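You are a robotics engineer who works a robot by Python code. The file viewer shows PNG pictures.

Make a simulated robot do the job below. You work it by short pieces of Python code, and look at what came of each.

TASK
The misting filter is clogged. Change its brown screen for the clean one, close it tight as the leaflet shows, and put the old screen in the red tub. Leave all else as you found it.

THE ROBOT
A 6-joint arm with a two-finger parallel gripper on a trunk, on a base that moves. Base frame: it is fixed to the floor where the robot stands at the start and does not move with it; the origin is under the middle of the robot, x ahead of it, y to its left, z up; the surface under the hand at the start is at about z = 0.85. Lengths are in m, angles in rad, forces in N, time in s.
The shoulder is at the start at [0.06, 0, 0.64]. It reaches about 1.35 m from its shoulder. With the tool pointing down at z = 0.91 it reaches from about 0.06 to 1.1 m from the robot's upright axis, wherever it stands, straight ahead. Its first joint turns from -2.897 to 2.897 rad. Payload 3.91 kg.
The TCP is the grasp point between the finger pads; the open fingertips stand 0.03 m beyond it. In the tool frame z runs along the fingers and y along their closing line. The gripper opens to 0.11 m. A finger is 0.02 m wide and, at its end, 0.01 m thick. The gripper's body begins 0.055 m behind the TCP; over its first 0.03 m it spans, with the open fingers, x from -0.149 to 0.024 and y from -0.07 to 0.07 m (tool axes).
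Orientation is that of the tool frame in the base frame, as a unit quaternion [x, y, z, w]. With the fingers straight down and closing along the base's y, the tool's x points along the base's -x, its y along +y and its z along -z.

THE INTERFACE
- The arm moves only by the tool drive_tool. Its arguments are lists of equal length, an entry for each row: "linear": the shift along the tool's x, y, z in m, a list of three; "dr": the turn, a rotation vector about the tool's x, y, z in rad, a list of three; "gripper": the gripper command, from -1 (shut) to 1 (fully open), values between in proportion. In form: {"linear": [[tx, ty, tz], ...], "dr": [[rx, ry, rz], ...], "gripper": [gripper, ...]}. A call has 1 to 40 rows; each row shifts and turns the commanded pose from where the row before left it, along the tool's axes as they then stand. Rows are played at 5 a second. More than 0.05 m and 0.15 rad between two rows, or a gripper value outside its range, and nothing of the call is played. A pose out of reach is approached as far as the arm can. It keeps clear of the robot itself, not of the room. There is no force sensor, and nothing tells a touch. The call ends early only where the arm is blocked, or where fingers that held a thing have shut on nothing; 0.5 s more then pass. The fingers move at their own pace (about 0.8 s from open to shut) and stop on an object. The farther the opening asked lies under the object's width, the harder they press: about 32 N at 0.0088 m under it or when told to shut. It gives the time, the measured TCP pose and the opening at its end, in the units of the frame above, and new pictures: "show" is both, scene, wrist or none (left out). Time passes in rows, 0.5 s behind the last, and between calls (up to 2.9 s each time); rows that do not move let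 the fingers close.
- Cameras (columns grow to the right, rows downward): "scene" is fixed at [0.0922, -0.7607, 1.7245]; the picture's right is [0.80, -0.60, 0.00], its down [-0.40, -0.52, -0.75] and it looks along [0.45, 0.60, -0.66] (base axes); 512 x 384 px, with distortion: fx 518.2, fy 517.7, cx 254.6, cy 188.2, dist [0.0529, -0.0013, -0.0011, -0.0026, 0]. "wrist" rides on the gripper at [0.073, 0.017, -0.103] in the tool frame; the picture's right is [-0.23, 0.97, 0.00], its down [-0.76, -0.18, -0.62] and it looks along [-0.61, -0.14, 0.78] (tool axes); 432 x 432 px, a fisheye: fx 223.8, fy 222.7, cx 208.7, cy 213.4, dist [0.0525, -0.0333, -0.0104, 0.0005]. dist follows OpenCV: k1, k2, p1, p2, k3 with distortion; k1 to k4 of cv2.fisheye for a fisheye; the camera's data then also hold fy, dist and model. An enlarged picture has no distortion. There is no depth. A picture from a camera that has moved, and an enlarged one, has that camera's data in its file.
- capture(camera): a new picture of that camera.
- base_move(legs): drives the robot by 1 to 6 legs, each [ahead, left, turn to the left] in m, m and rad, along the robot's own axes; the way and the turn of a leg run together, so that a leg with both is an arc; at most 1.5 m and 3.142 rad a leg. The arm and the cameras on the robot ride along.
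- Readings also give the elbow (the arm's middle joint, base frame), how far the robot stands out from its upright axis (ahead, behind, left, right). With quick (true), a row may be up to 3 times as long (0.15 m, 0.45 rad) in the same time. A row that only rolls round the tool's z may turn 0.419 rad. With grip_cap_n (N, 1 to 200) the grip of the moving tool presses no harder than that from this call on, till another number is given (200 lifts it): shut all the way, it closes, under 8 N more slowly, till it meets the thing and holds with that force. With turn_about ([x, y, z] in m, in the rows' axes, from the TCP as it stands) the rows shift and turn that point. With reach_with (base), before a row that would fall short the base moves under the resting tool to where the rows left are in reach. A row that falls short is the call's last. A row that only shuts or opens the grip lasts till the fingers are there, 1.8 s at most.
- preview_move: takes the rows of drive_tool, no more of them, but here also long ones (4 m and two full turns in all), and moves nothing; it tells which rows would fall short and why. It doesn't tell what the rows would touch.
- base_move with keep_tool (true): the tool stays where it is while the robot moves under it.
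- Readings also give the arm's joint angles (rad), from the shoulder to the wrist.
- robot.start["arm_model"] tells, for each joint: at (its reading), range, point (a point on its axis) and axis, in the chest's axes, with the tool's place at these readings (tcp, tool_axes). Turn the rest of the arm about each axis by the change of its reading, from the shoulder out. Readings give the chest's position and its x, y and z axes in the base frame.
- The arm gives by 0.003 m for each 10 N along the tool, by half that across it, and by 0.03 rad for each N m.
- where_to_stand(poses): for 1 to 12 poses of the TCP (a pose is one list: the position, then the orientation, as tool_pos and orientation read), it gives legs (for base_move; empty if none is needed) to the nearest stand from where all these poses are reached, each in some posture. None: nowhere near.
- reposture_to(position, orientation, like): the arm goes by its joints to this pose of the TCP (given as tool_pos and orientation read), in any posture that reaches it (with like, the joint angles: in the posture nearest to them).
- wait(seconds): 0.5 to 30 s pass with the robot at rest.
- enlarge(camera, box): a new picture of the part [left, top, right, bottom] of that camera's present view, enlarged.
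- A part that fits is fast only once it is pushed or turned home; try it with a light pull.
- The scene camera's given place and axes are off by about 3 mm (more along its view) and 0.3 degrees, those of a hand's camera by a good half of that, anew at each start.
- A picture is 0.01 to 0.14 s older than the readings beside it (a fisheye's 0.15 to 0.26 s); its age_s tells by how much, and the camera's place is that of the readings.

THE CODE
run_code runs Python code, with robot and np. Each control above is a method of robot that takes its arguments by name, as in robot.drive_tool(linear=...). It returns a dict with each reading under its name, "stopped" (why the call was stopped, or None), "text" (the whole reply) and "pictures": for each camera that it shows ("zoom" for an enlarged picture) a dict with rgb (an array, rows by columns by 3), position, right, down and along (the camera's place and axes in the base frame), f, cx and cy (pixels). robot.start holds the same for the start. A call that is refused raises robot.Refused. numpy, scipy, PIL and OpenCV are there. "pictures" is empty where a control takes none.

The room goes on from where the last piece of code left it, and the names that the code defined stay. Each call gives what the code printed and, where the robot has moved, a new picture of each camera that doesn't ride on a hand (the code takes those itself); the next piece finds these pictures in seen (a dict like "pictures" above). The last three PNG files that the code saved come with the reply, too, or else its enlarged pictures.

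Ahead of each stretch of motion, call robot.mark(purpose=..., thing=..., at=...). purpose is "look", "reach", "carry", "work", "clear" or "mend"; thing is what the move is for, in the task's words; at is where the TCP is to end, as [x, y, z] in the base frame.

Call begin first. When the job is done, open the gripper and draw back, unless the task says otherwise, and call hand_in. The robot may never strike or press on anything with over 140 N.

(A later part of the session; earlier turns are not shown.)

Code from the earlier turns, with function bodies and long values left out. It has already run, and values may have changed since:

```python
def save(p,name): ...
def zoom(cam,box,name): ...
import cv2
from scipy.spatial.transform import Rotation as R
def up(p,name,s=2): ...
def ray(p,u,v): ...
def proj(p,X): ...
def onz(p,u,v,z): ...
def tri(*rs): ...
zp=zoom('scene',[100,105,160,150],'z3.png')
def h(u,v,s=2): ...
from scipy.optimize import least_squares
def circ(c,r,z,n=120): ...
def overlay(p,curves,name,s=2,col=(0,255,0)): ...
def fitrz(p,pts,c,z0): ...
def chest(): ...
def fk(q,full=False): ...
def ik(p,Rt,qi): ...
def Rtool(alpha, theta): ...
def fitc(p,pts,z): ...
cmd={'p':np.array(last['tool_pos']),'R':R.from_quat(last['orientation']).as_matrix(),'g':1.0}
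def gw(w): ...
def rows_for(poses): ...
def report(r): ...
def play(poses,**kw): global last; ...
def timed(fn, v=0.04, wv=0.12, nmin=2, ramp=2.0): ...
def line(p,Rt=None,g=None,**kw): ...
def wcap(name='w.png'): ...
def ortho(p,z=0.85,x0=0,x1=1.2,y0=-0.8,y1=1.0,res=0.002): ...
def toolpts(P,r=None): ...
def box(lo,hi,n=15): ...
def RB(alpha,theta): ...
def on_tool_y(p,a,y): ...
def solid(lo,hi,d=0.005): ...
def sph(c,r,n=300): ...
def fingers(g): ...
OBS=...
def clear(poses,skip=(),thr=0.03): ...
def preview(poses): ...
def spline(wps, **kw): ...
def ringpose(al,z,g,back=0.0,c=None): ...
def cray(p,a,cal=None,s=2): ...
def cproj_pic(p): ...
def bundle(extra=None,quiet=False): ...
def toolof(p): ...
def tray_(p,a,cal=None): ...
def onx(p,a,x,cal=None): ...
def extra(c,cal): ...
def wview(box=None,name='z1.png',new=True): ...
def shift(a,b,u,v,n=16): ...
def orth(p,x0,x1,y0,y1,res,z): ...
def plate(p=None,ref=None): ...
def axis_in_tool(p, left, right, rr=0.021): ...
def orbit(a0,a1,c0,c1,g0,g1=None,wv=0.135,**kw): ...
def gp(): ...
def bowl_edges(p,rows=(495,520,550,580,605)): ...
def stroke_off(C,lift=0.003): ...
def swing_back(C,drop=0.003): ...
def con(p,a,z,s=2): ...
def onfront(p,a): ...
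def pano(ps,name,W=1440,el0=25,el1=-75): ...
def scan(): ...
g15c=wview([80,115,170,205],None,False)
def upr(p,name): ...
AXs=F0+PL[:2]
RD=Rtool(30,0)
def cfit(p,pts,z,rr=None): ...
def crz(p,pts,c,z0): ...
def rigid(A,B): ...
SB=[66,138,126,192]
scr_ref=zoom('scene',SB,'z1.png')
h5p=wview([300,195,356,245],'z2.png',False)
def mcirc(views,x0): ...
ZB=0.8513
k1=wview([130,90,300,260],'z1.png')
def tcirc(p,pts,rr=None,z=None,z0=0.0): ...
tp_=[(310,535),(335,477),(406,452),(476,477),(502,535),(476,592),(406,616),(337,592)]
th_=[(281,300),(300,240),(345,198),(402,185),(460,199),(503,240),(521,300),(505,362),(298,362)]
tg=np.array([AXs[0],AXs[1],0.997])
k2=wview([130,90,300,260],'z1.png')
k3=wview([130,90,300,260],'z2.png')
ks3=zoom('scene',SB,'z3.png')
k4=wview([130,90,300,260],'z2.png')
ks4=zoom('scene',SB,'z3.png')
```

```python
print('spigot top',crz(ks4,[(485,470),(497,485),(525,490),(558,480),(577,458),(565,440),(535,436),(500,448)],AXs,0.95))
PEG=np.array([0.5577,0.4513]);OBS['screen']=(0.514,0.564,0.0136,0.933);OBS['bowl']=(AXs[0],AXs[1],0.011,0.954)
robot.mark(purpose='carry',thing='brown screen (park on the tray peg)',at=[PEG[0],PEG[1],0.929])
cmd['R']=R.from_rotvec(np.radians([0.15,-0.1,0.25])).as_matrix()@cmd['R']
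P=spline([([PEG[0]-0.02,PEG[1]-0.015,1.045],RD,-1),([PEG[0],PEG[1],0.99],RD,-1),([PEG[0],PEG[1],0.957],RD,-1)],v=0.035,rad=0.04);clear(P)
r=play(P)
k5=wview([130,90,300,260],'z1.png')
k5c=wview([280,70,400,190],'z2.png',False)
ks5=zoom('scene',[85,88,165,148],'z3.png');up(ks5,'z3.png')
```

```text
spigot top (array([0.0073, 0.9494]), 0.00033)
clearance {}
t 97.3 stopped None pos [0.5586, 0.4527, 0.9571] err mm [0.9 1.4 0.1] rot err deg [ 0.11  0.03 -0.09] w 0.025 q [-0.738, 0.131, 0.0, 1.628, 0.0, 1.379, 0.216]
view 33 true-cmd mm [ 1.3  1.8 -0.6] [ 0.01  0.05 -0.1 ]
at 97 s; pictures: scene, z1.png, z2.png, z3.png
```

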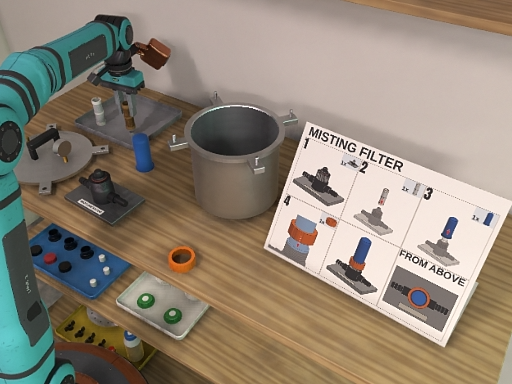

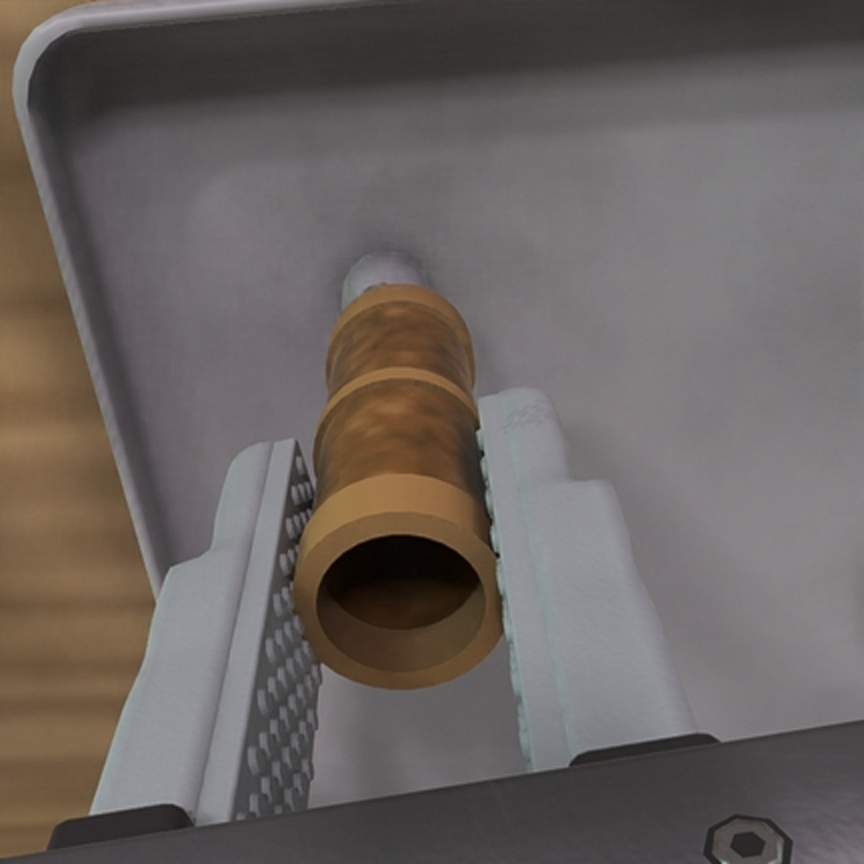

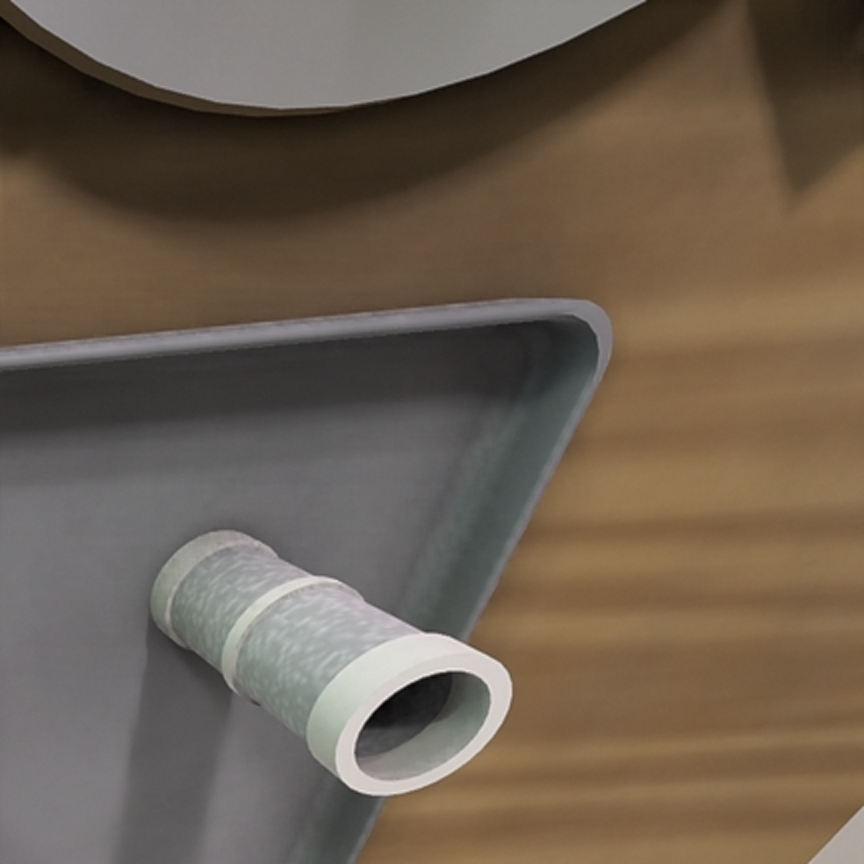

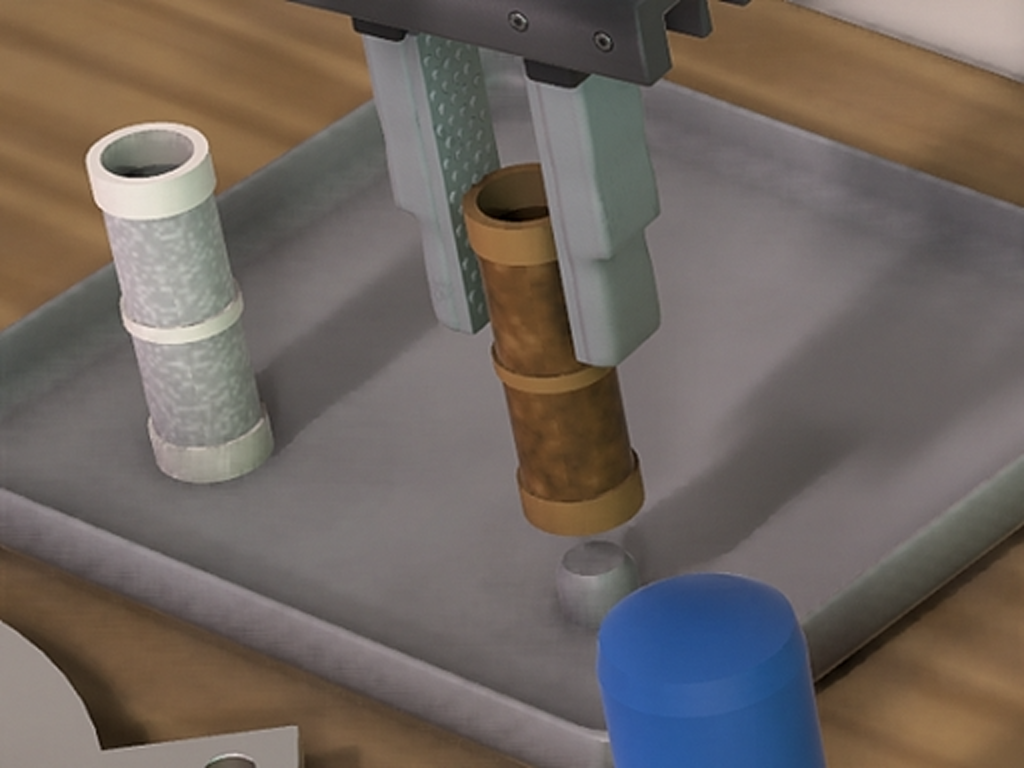

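```python
print('peg',tcirc(k5,[(342,292),(347,275),(362,259),(386,252),(410,258),(426,275)],z=0.1038))
print('screen bottom',tcirc(k5,[(335,325),(355,299),(380,287),(402,284),(425,288),(450,301),(467,323)],z=0.0765))
print('spigot in k4',tcirc(k4,[(351,272),(362,250),(396,236),(428,249),(440,272)],z=0.1153))
print('scene: bottom',cfit(ks5,[(524,515),(545,531),(580,536),(615,527),(640,508)],0.8805,0.0135),'peg top',con(ks5,(593,558),0.866))
ct=[(336,757),(352,718),(395,676),(450,653),(495,660),(512,690),(490,738),(440,780),(385,796),(348,783)]
print('clean',cfit(k5c,ct,0.933),cfit(ks5,[(86,160),(100,178),(140,184),(185,172),(209,148),(195,129),(158,122),(110,134)],0.933))
```

```text
peg (array([ 1.23, -2.47,  9.43]), 0.05)
screen bottom (array([-1.07,  0.03, 13.82]), 0.11)
spigot in k4 (array([ 0.08, -0.88,  9.98]), 0.07)
scene: bottom (array([0.5579, 0.4532]), 0.00022) peg top [0.5573 0.4522 0.866 ]
clean (array([0.5145, 0.5637, 0.0136]), 0.00029) (array([0.5138, 0.5646, 0.0135]), 0.00022)
at 97 s; pictures: none, as the robot has not moved
```

```python
cmd['p']=np.array([0.5585,0.4530,0.9568])
tg=np.array([0.5578,0.4503,0.9296])
r=play([(np.r_[tg[:2],z],RD,-1) for z in (0.954,0.949,0.943,0.937,0.932,tg[2])])
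k6=wview([130,90,300,260],'z1.png')
z=zoom('scene',[85,88,165,148],'z3.png');up(z,'z3.png')
print([shift(k5,k6,*uv,n=16) for uv in [(400,520),(400,680)]])
```

```text
t 99.1 stopped None pos [0.5564, 0.4481, 0.9305] err mm [-1.4 -2.2  0.9] rot err deg [ 0.11  0.03 -0.09] w 0.025 q [-0.735, 0.133, 0.0, 1.676, -0.002, 1.332, 0.215]
view 34 true-cmd mm [-1.2 -0.6  0.5] [-0.17  0.01 -0.07]
[(array([0.04, 0.02]), 1.0), (array([-0.65,  0.02]), 0.984)]
at 99 s; pictures: scene, z1.png, z3.png
```

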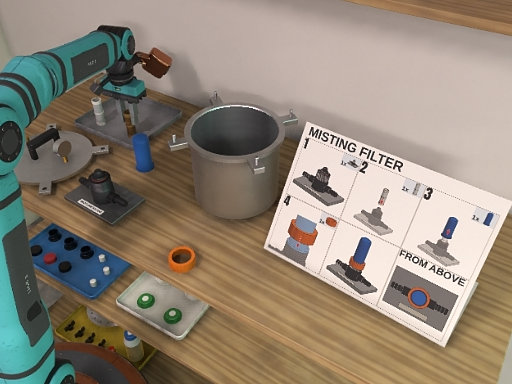

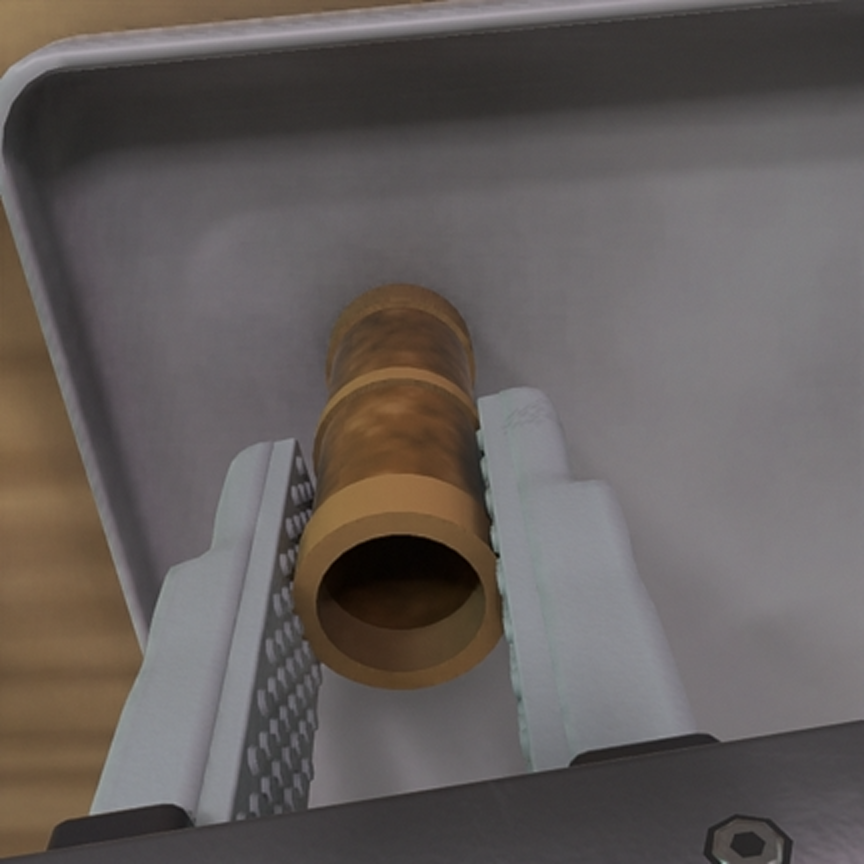

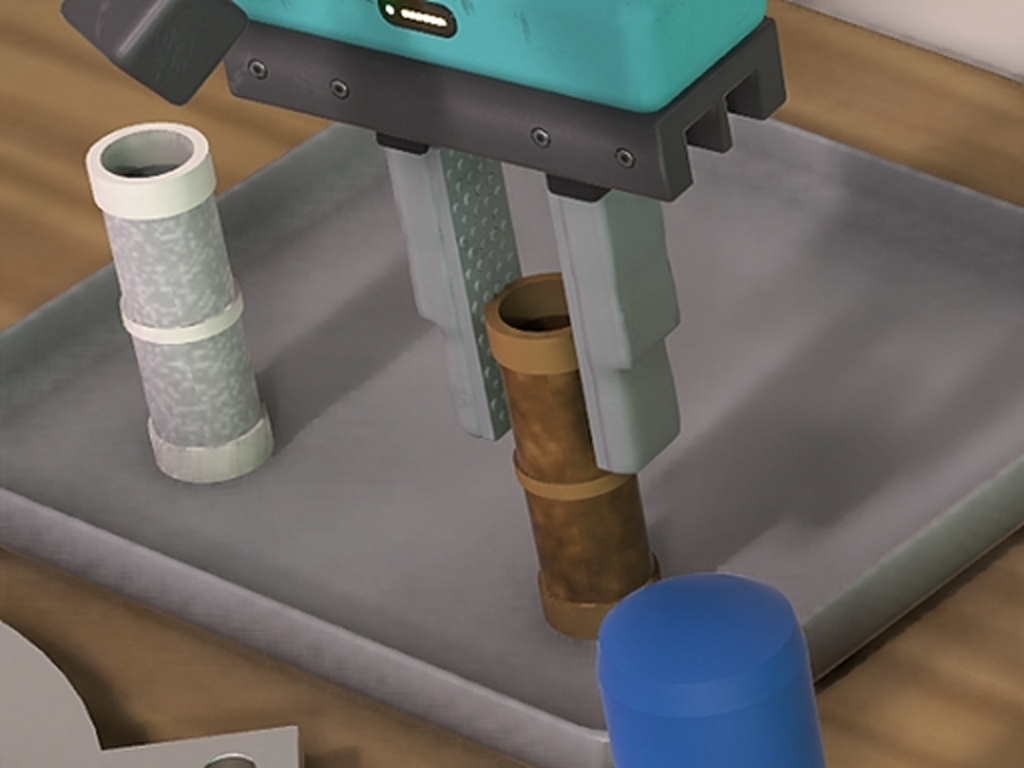

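```python
OLDPOSE=cmd['p'].copy()
robot.mark(purpose='clear',thing='brown screen',at=(cmd['p']+[0,0,0.05]).tolist())
r=play([(cmd['p'],RD,gw(0.046))])
CS=np.array([0.5140,0.5635]);OBS['old']=(PEG[0],PEG[1],0.0136,0.933)
cmd['p']=cmd['p']+[-0.0006,-0.0007,0]
robot.mark(purpose='reach',thing='clean screen',at=[CS[0],CS[1],0.913])
P=spline([(cmd['p']+[0,0,0.063],RD,gw(0.046)),([CS[0],CS[1],0.992],RD,gw(0.046)),([CS[0],CS[1],0.945],RD,gw(0.046))],v=0.03,rad=0.025);clear(P)
r=play(P)
m1=wview([130,90,300,260],'z1.png')
```

```text
t 99.6 stopped None pos [0.5586, 0.4506, 0.9294] err mm [ 0.8  0.3 -0.2] rot err deg [-0.25  0.05 -0.09] w 0.0462 q [-0.735, 0.133, 0.0, 1.674, -0.002, 1.333, 0.215]
clearance {('fingers', 'old'): (0.0082, 0), ('fingers', 'screen'): (0.009, 9)}
t 102.1 stopped None pos [0.5149, 0.5637, 0.9461] err mm [0.9 0.2 1.1] rot err deg [-0.25  0.05 -0.09] w 0.0462 q [-0.892, 0.218, 0.0, 1.538, -0.002, 1.386, 0.37]
view 35 true-cmd mm [ 1.7 -1.   1. ] [-0.17  0.11 -0.12]
at 102 s; pictures: scene, z1.png
```

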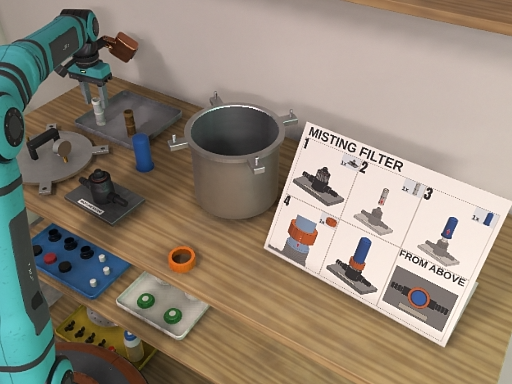

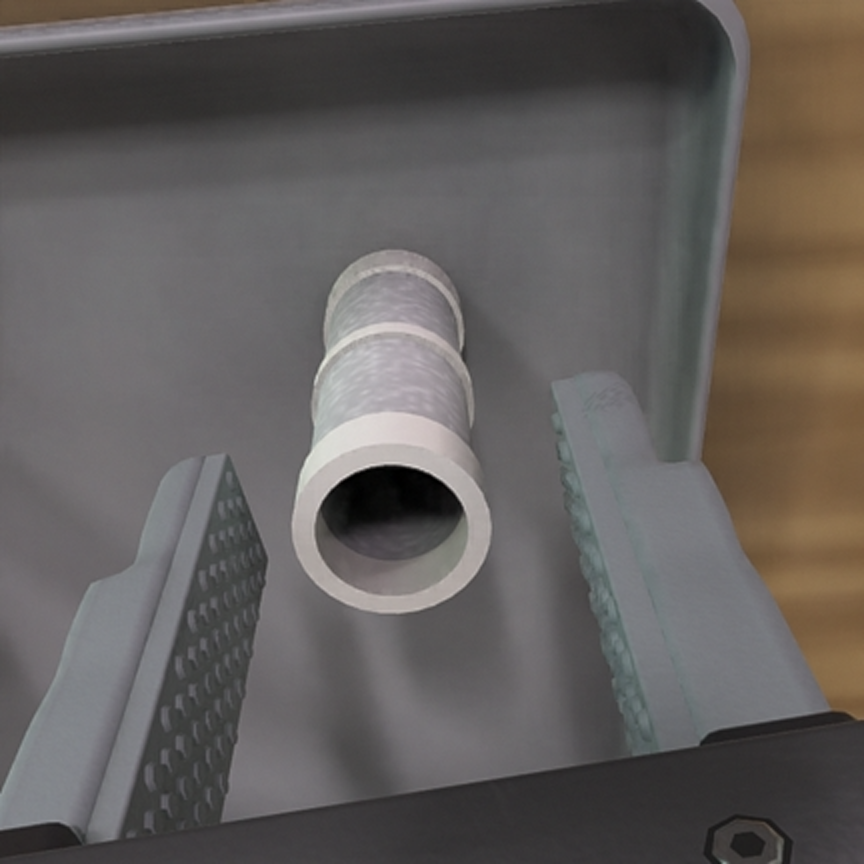

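```python
tp_=[(292,525),(320,468),(392,443),(464,468),(491,525),(464,588),(392,613),(320,588)]
print(tcirc(m1,tp_,rr=0.0135),tcirc(m1,tp_,z=0.013))
print(tcirc(m1,[(327,303),(343,272),(368,255),(396,250),(424,256),(448,274),(462,303)],z=0.093))
print(tcirc(k1,[(338,310),(352,283),(378,265),(405,260),(432,266),(457,283),(471,310)],z=0.094))
print(cfit(m1,tp_,0.933))
```

```text
(array([ 1.59, -0.87, 11.23]), 0.12) (array([ 0.49, -1.13, 13.71]), 0.12)
(array([ 0.05, -1.04, 13.92]), 0.06)
(array([-2.66,  0.34, 14.03]), 0.09)
(array([0.5158, 0.5613, 0.0137]), 0.00012)
at 102 s; pictures: none, as the robot has not moved
```

```python
cmd['p']=np.array([0.5152,0.5632,0.946])
tg=np.array([0.5147,0.5618,0.914])
r=play(line(tg,RD,gw(0.036),v=0.02)+[(tg,RD,gw(0.033)),(tg,RD,-1)])
m2=wview([130,90,300,260],'z1.png')
robot.mark(purpose='carry',thing='clean screen',at=[AXs[0],AXs[1],0.997])
r=play([(tg+[0,0,z],RD,-1) for z in (0.003,0.011,0.022,0.03)])
m3=wview([130,90,300,260],'z2.png')
z=zoom('scene',[70,78,170,153],'z3.png');up(z,'z3.png')
```

```text
t 104.2 stopped None pos [0.514, 0.5611, 0.9152] err mm [-0.7 -0.7  1.2] rot err deg [ 0.03 -0.11 -0.09] w 0.0259 q [-0.892, 0.222, 0.0, 1.59, 0.0, 1.325, 0.372]
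view 36 true-cmd mm [-0.8  1.2  0.7] [ 0.03 -0.11 -0.1 ]
t 105.5 stopped None pos [0.5152, 0.5613, 0.9431] err mm [ 0.5 -0.5 -0.9] rot err deg [ 0.17 -0.19 -0.09] w 0.0259 q [-0.892, 0.216, 0.0, 1.545, 0.0, 1.377, 0.37]
view 37 true-cmd mm [-0.2  0.  -0.4] [-0.01 -0.11 -0.03]
at 105 s; pictures: scene, z1.png, z2.png, z3.png
```

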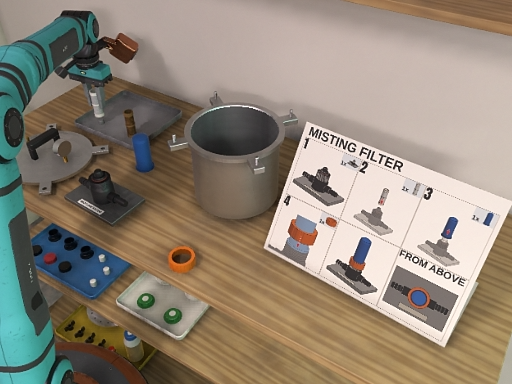

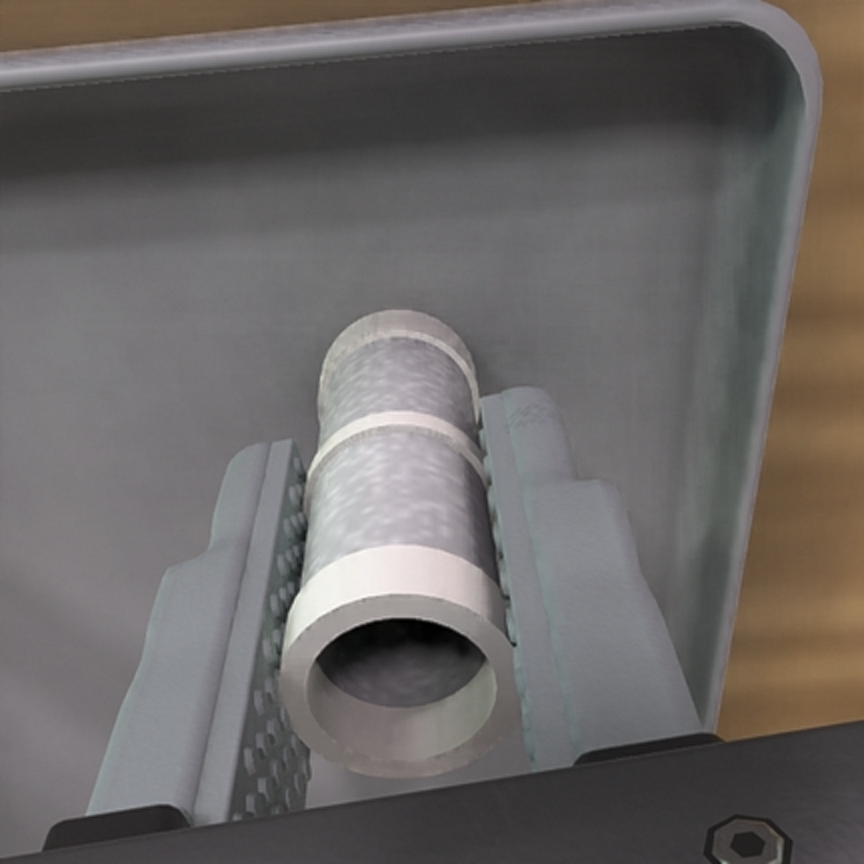

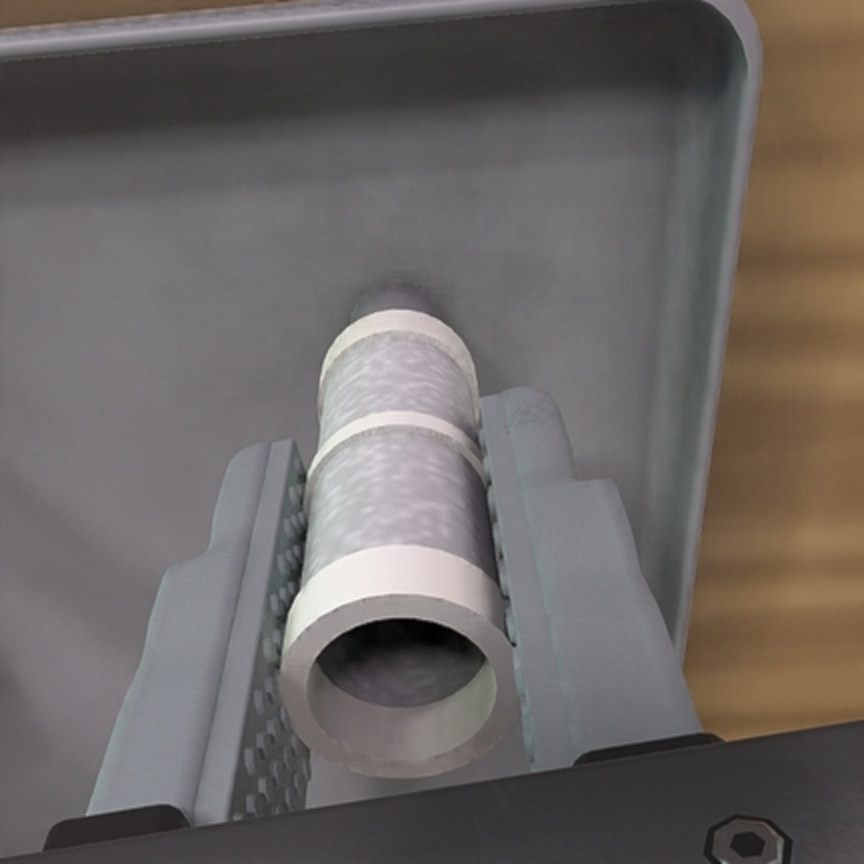

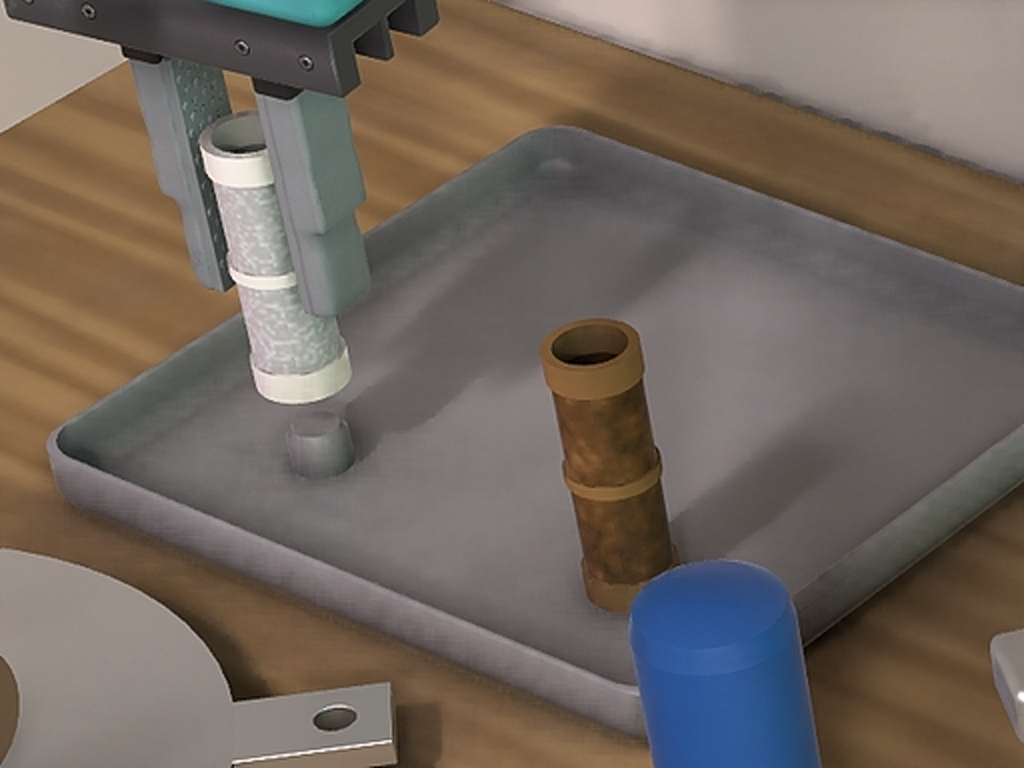

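```python
OBS.pop('screen')
P=spline([([0.50,0.53,1.035],RD,-1),([AXs[0]+0.003,AXs[1]+0.008,1.05],RD,-1),([AXs[0],AXs[1],1.02],RD,-1)],v=0.035,rad=0.04);clear(P)
print(np.array([p[0] for p in P]).round(3)[-6:])
r=play(P)
m4=wview([130,90,300,260],'z1.png')
ms4=zoom('scene',SB,'z2.png');up(ms4,'z2.png')
```

```text
clearance {}
[[0.419 0.34  1.045]
 [0.406 0.31  1.047]
 [0.393 0.28  1.048]
 [0.38  0.25  1.048]
 [0.375 0.238 1.028]
 [0.374 0.236 1.02 ]]
t 109.3 stopped None pos [0.3735, 0.2343, 1.0203] err mm [-0.9 -1.8  0.3] rot err deg [ 0.14 -0.08 -0.09] w 0.0259 q [-0.644, -0.347, 0.0, 1.981, 0.0, 1.506, 0.124]
view 38 true-cmd mm [-1.1 -1.   0.3] [ 0.06 -0.03 -0.09]
at 109 s; pictures: scene, z1.png, z2.png
```

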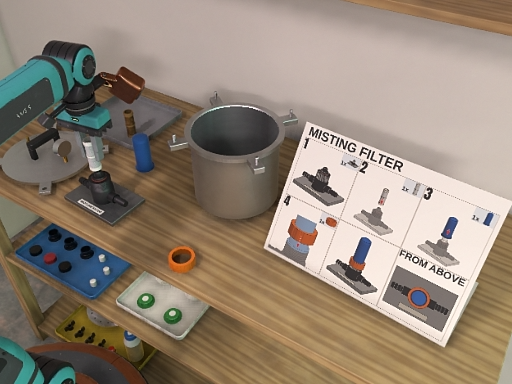

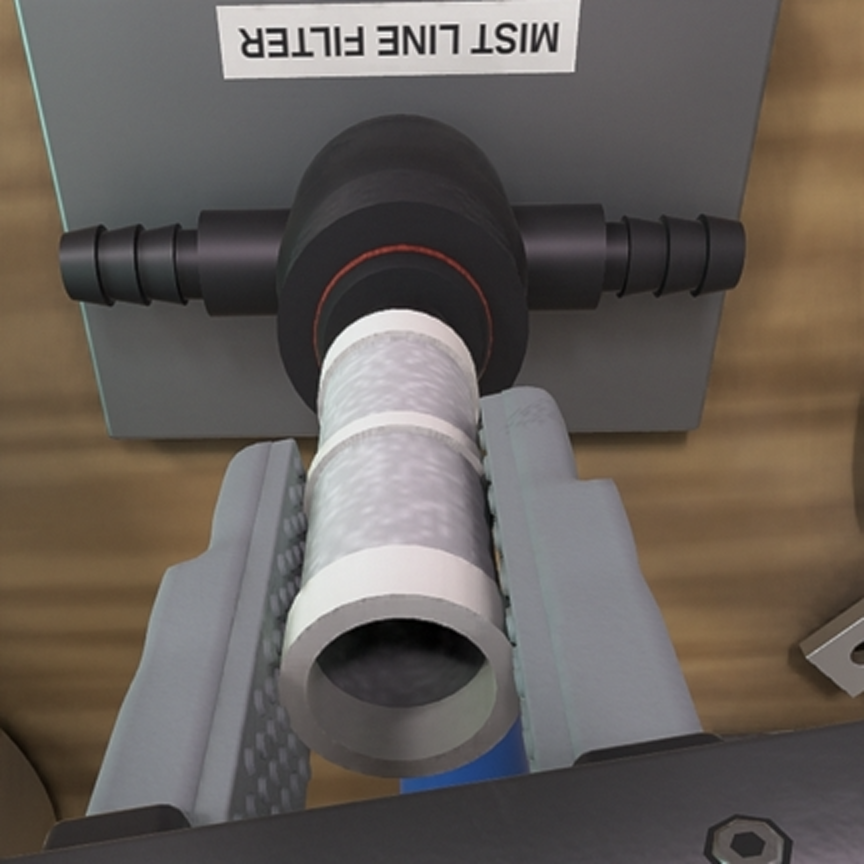

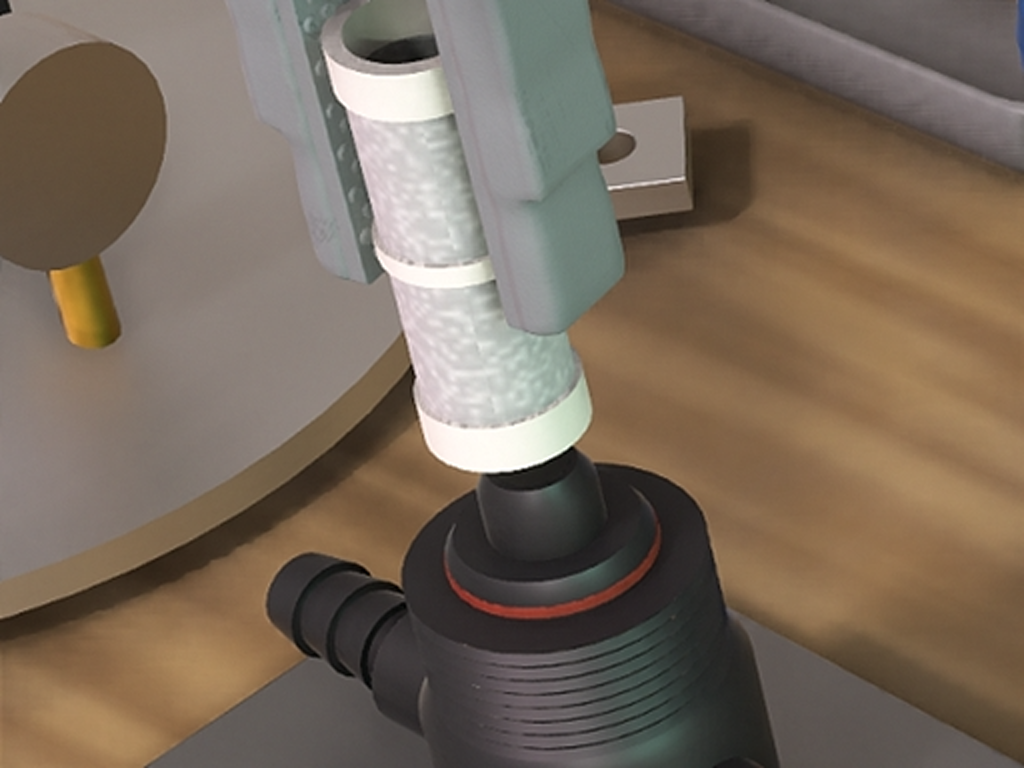

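```python
def red_pts(p,roi=None):
    im=cv2.resize(p['rgb'],None,fx=2,fy=2,interpolation=cv2.INTER_CUBIC).astype(float)
    m=(im[...,0]>im[...,1]*1.5)&(im[...,0]>im[...,2]*1.4)&(im[...,0]>70)&(np.abs(im[...,1]-im[...,2])<16)
    v,u=np.nonzero(m);k=np.linspace(0,len(u)-1,60).astype(int);return [(int(u[i]),int(v[i])) for i in k]
for n,p,zt in (('k2',k2,0.9972),('k3',k3,1.0263),('k4',k4,1.0519),('m4',m4,1.0203)):
    pts=red_pts(p);print(n,tcirc(p,pts,z=zt-0.9305),tcirc(p,pts,rr=0.0173,z0=0.08))
print('old bottom',tcirc(k2,[(328,357),(347,331),(372,316),(401,311),(430,316),(455,332),(472,357)],z=0.0607))
print('clean bottom',tcirc(m4,[(326,355),(345,329),(370,314),(399,309),(428,314),(453,330),(471,356)],z=0.0604))
bp=[(428,443),(453,464),(495,473),(540,464),(577,442),(592,414)]
for z in (0.958,0.959,0.96): print(cfit(ms4,bp,z,0.0135))
print(cfit(scr_ref,[(468,549),(492,568),(530,574),(575,565),(612,545),(627,520)],0.9365,0.0135))
```

```text
k2 (array([-0.21, -0.95, 17.51]), 0.68) (array([ 0.94, -0.67, 63.67]), 0.67)
k3 (array([-1.68, -1.05, 17.69]), 0.81) (array([ 0.25, -0.58, 90.21]), 0.81)
k4 (array([ 0.35, -0.99, 17.44]), 0.69) (array([  1.32,  -0.75, 117.84]), 0.7)
m4 (array([-2.43, -0.06, 17.55]), 0.65) (array([-1.12,  0.25, 86.12]), 0.63)
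old bottom (array([ 0.1 ,  0.04, 13.55]), 0.06)
clean bottom (array([ 0.54, -0.17, 13.59]), 0.06)
(array([0.3729, 0.2375]), 0.00031)
(array([0.3726, 0.2362]), 0.00031)
(array([0.3722, 0.2349]), 0.00032)
(array([0.3743, 0.2361]), 0.00018)
at 109 s; pictures: none, as the robot has not moved
```

```python
tg=cmd['p']+[0.0019,0.0016,0]
robot.mark(purpose='work',thing='clean screen (press home on the spigot)',at=[tg[0],tg[1],0.9925])
r=play([(np.r_[tg[:2],z],RD,-1) for z in (1.018,1.014,1.010,1.006,1.002,0.998,0.995,0.9925,0.9925)])
m5=wview([130,90,300,260],'z1.png')
ms5=zoom('scene',SB,'z2.png');up(ms5,'z2.png');plate()
print([shift(m4,m5,*uv,n=16) for uv in [(400,600),(400,420)]])
```

```text
t 111.2 stopped None pos [0.3755, 0.2381, 0.9952] err mm [-0.8  0.4  2.7] rot err deg [ 0.17 -0.19 -0.09] w 0.0259 q [-0.648, -0.342, 0.0, 2.021, 0.0, 1.461, 0.126]
view 39 true-cmd mm [-1.9 -0.6  3. ] [-0.04 -0.04 -0.06]
plate shift mm [-6.3  -4.23] turn deg 2.95 rms 0.183 axis [0.3744 0.2361]
[(array([-0.03,  0.  ]), 1.0), (array([-0.08,  0.08]), 0.997)]
at 111 s; pictures: scene, z1.png, z2.png
```

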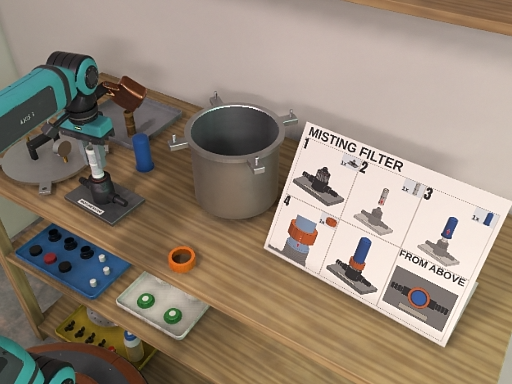

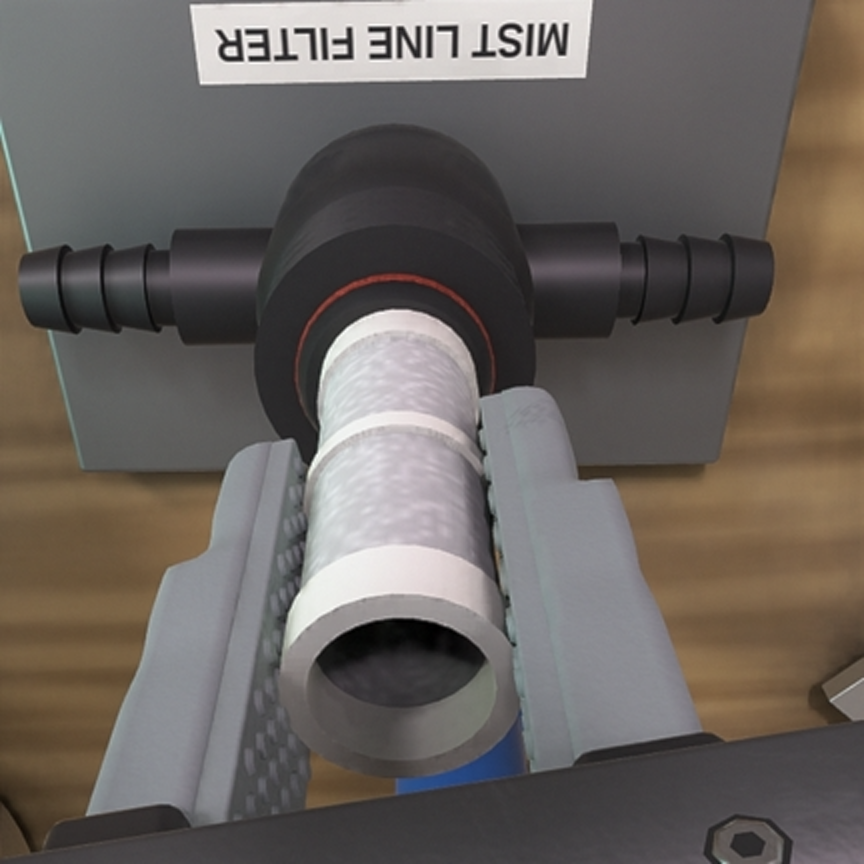

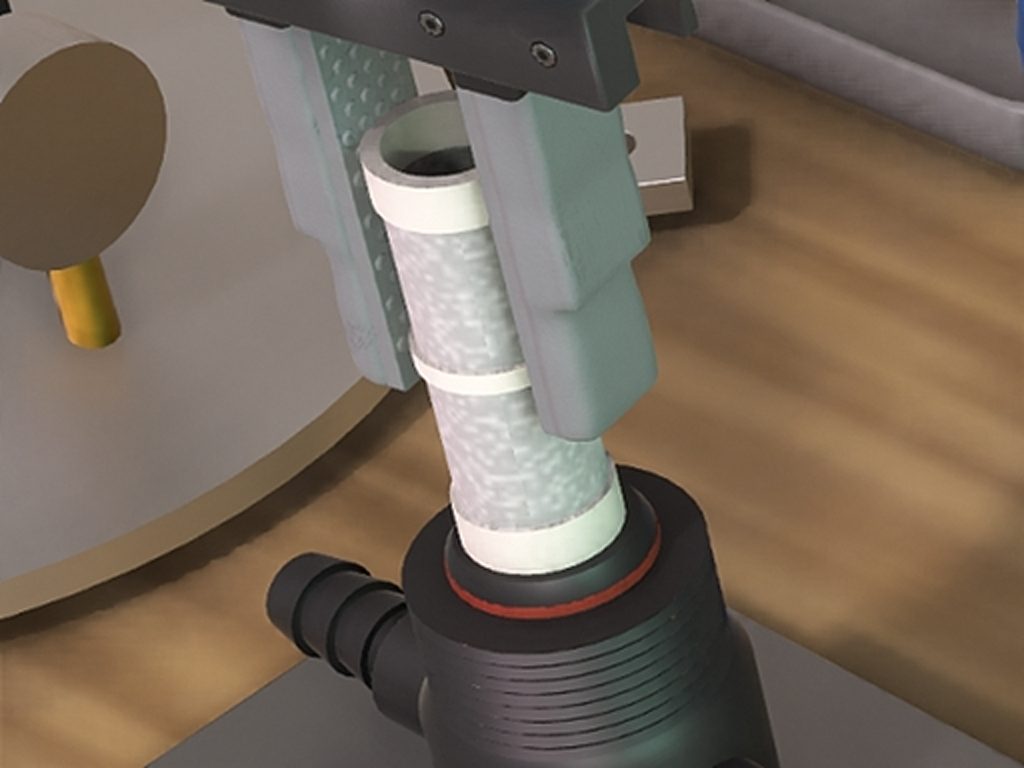

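```python
tg=cmd['p']+[-0.0005,0,0]
robot.mark(purpose='work',thing='clean screen (light pull to check the fit)',at=[tg[0],tg[1],0.9975])
r=play([(np.r_[tg[:2],z],RD,-1) for z in (0.9955,0.9975,0.9975)])
m6=wview([130,90,300,260],None)
ms6=zoom('scene',SB,'z2.png');up(ms6,'z2.png');plate()
print([shift(ms5,ms6,*uv,n=16) for uv in [(480,545),(440,375),(400,180)]],[shift(m5,m6,*uv,n=16) for uv in [(400,600),(90,290),(700,280)]])
```

```text
t 112.1 stopped None pos [0.3749, 0.2383, 0.9964] err mm [-0.9  0.6 -1.1] rot err deg [ 0.17 -0.19 -0.09] w 0.0259 q [-0.648, -0.344, 0.0, 2.018, -0.002, 1.464, 0.126]
view 40 true-cmd mm [-0.3 -0.1  0.1] [-0.01 -0.08 -0.14]
plate shift mm [-6.3  -4.23] turn deg 2.95 rms 0.183 axis [0.3744 0.2361]
[(array([-1.27, -3.29]), 0.995), (array([-1.25, -3.43]), 0.996), (array([-1.  , -3.56]), 0.998)] [(array([0.06, 0.03]), 0.999), (array([ 0.61, -0.32]), 0.995), (array([-0.8 , -0.37]), 0.991)]
at 112 s; pictures: scene, z2.png
```

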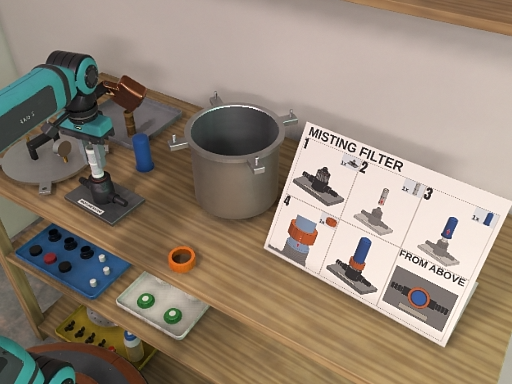

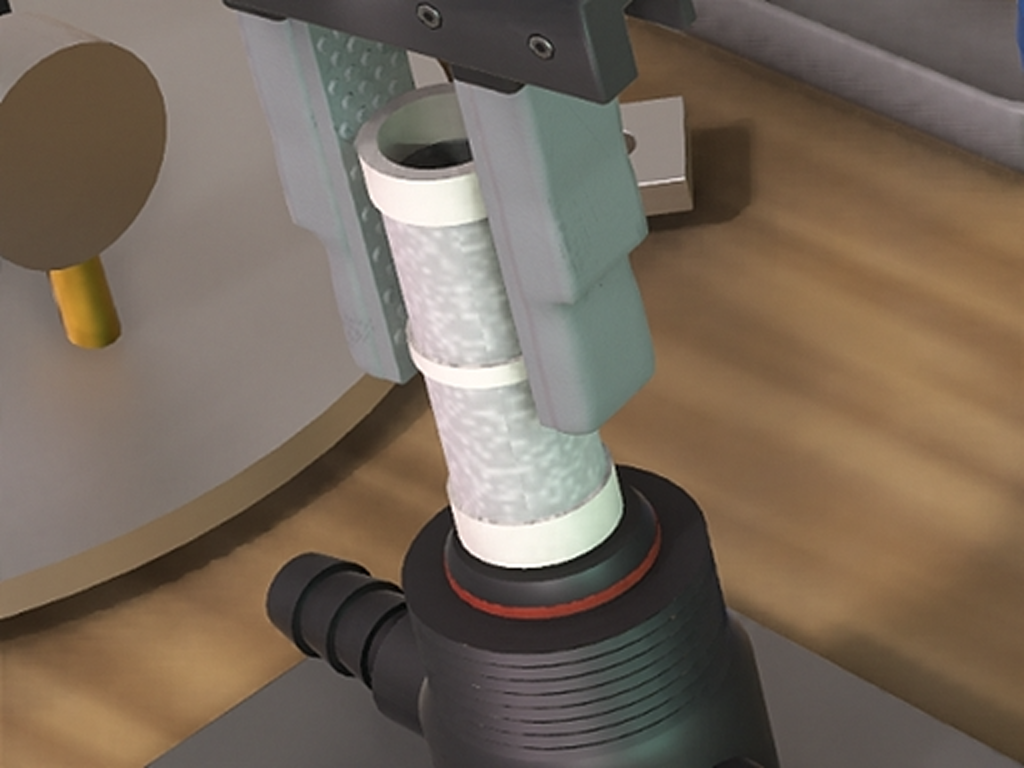

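```python
r=play([(np.r_[tg[:2],z],RD,-1) for z in (0.9995,0.9995)])
m7=wview([130,90,300,260],None)
ms7=zoom('scene',SB,'z2.png');up(ms7,'z2.png');plate()
print([shift(ms6,ms7,*uv,n=16) for uv in [(480,540),(440,370),(400,175)]])
```

```text
t 112.8 stopped None pos [0.3757, 0.2376, 0.9991] err mm [-0.1 -0.1 -0.4] rot err deg [ 0.17 -0.19 -0.09] w 0.0259 q [-0.648, -0.344, 0.0, 2.016, -0.002, 1.468, 0.126]
view 41 true-cmd mm [-1.1 -0.4 -1.5] [ 0.04 -0.08 -0.03]
plate shift mm [-6.3  -4.23] turn deg 2.95 rms 0.183 axis [0.3744 0.2361]
[(array([-1.48, -4.43]), 0.994), (array([-1.46, -4.46]), 0.997), (array([-1.52, -4.75]), 0.998)]
at 113 s; pictures: scene, z2.png
```

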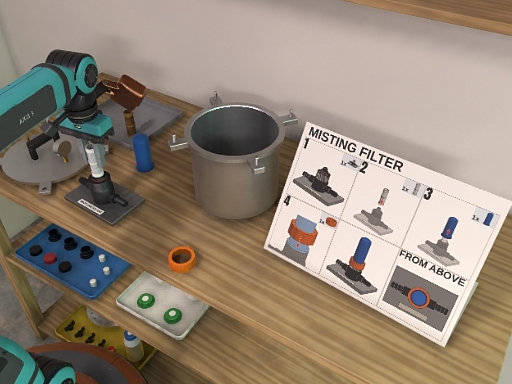

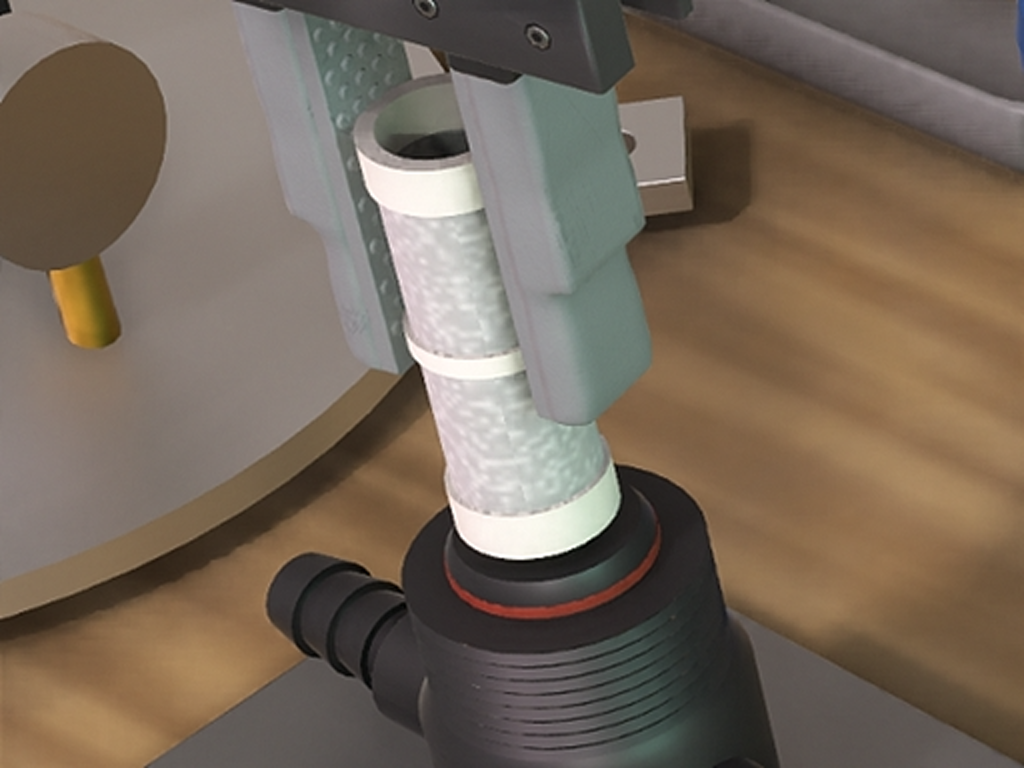

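```python
tg=cmd['p']+[0.0002,-0.0004,0]
robot.mark(purpose='work',thing='clean screen (lift clear and press home again)',at=[tg[0],tg[1],0.987])
r=play([(np.r_[tg[:2],z],RD,-1) for z in (1.005,1.012,1.015,1.012,1.006,1.000,0.995,0.991,0.988,0.9865,0.9865)])
m8=wview([130,90,300,260],'z1.png')
ms8=zoom('scene',SB,'z2.png');up(ms8,'z2.png');plate()
print([shift(ms5,ms8,*uv,n=16) for uv in [(480,545),(440,375),(400,180)]],[shift(m5,m8,*uv,n=16) for uv in [(400,600),(90,290),(700,280)]])
```

```text
t 115.0 stopped None pos [0.3746, 0.2366, 0.994] err mm [-1.4 -0.7  7.5] rot err deg [ 0.17 -0.19 -0.09] w 0.0259 q [-0.648, -0.342, 0.0, 2.023, 0.0, 1.459, 0.126]
view 42 true-cmd mm [-0.5  0.1  8.5] [ 0.05 -0.11 -0.05]
plate shift mm [-6.3  -4.23] turn deg 2.95 rms 0.183 axis [0.3744 0.2361]
[(array([-0.63,  1.33]), 0.998), (array([-0.63,  1.44]), 0.998), (array([-0.39,  1.65]), 0.998)] [(array([-0.1 ,  0.06]), 1.0), (array([0.88, 1.3 ]), 0.997), (array([0.33, 1.33]), 0.987)]
at 115 s; pictures: scene, z1.png, z2.png
```

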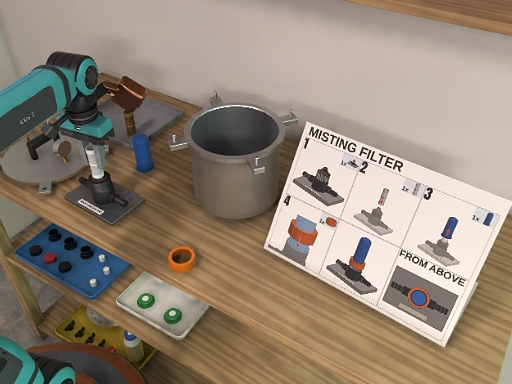

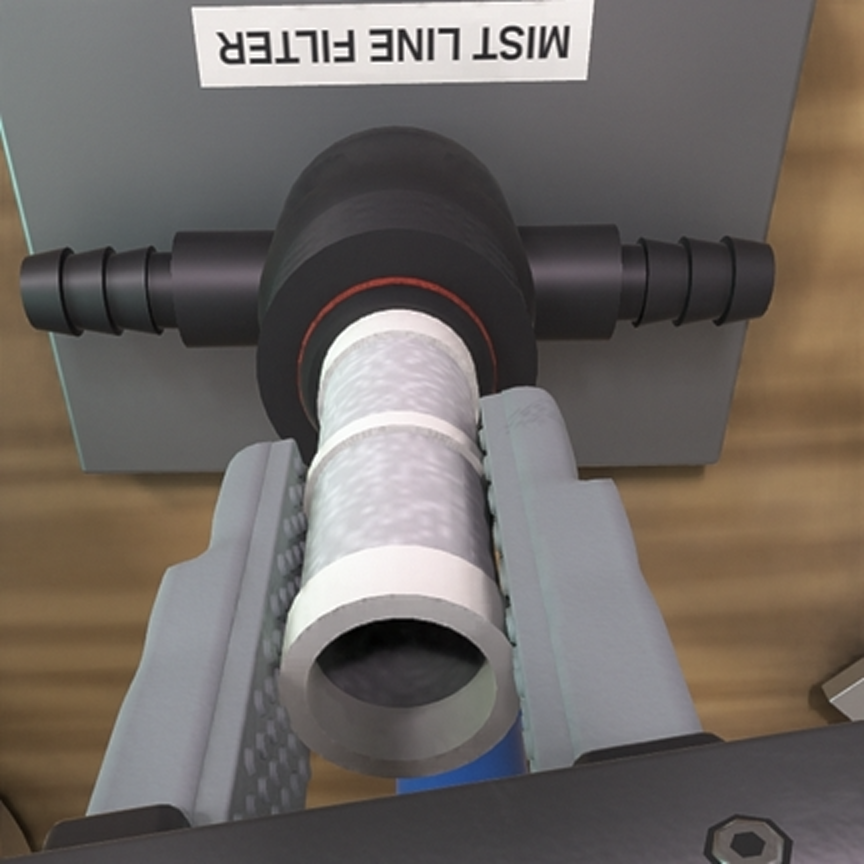

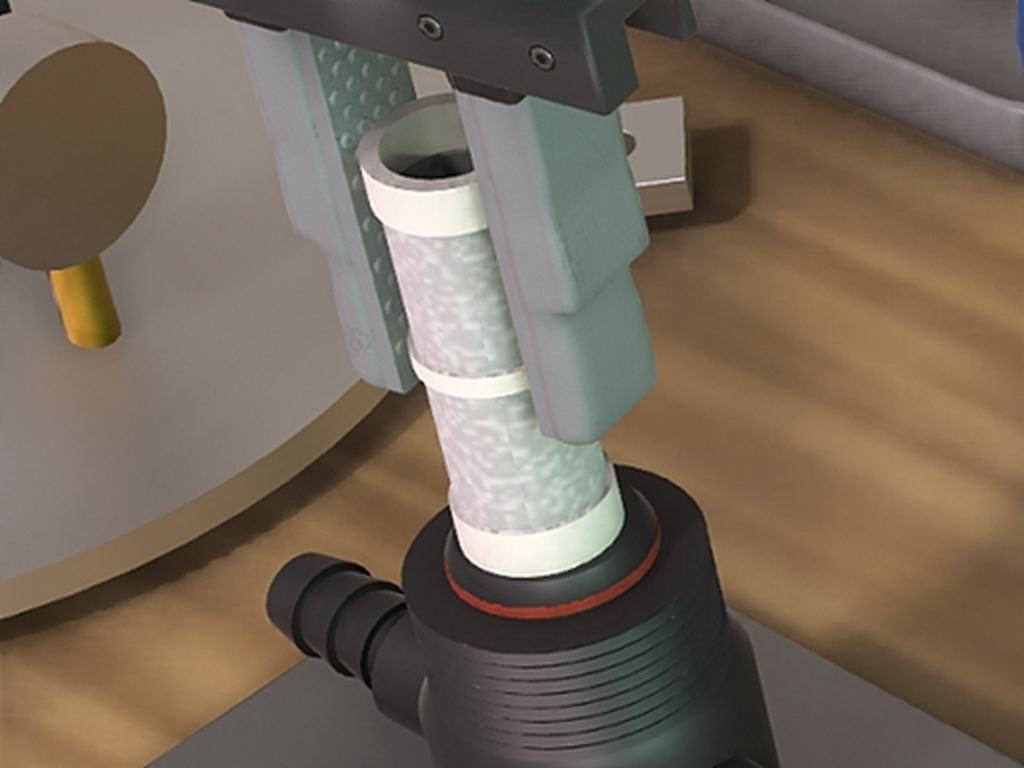

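```python
tg=cmd['p']+[0.0003,0.0002,0]
robot.mark(purpose='work',thing='clean screen (light pull to check the fit)',at=[tg[0],tg[1],0.997])
def dz(a,b): return np.round(np.mean([shift(a,b,*uv,n=16)[0] for uv in [(480,545),(440,375),(400,180)]],0)*2/np.array([6.3,-4.86]),2)
r=play([(np.r_[tg[:2],z],RD,-1) for z in (0.992,0.9958,0.9958)])
ms9=zoom('scene',SB,'z1.png');print('rise from first press',dz(ms5,ms9))
r=play([(np.r_[tg[:2],z],RD,-1) for z in (0.9968,0.9968)])
ms10=zoom('scene',SB,'z1.png');print('rise from first press',dz(ms5,ms10));up(ms10,'z1.png')
```

```text
t 115.7 stopped None pos [0.375, 0.2386, 0.995] err mm [-1.3  1.1 -0.8] rot err deg [ 0.03 -0.11 -0.09] w 0.0259 q [-0.646, -0.342, 0.0, 2.021, 0.0, 1.463, 0.126]
rise from first press [ 0.08 -0.15]
t 116.3 stopped None pos [0.3753, 0.238, 0.9949] err mm [-1.   0.5 -1.9] rot err deg [ 0.17 -0.19 -0.09] w 0.0259 q [-0.648, -0.344, 0.0, 2.021, -0.002, 1.463, 0.126]
rise from first press [-0.11  0.24]
at 116 s; pictures: scene, z1.png
```

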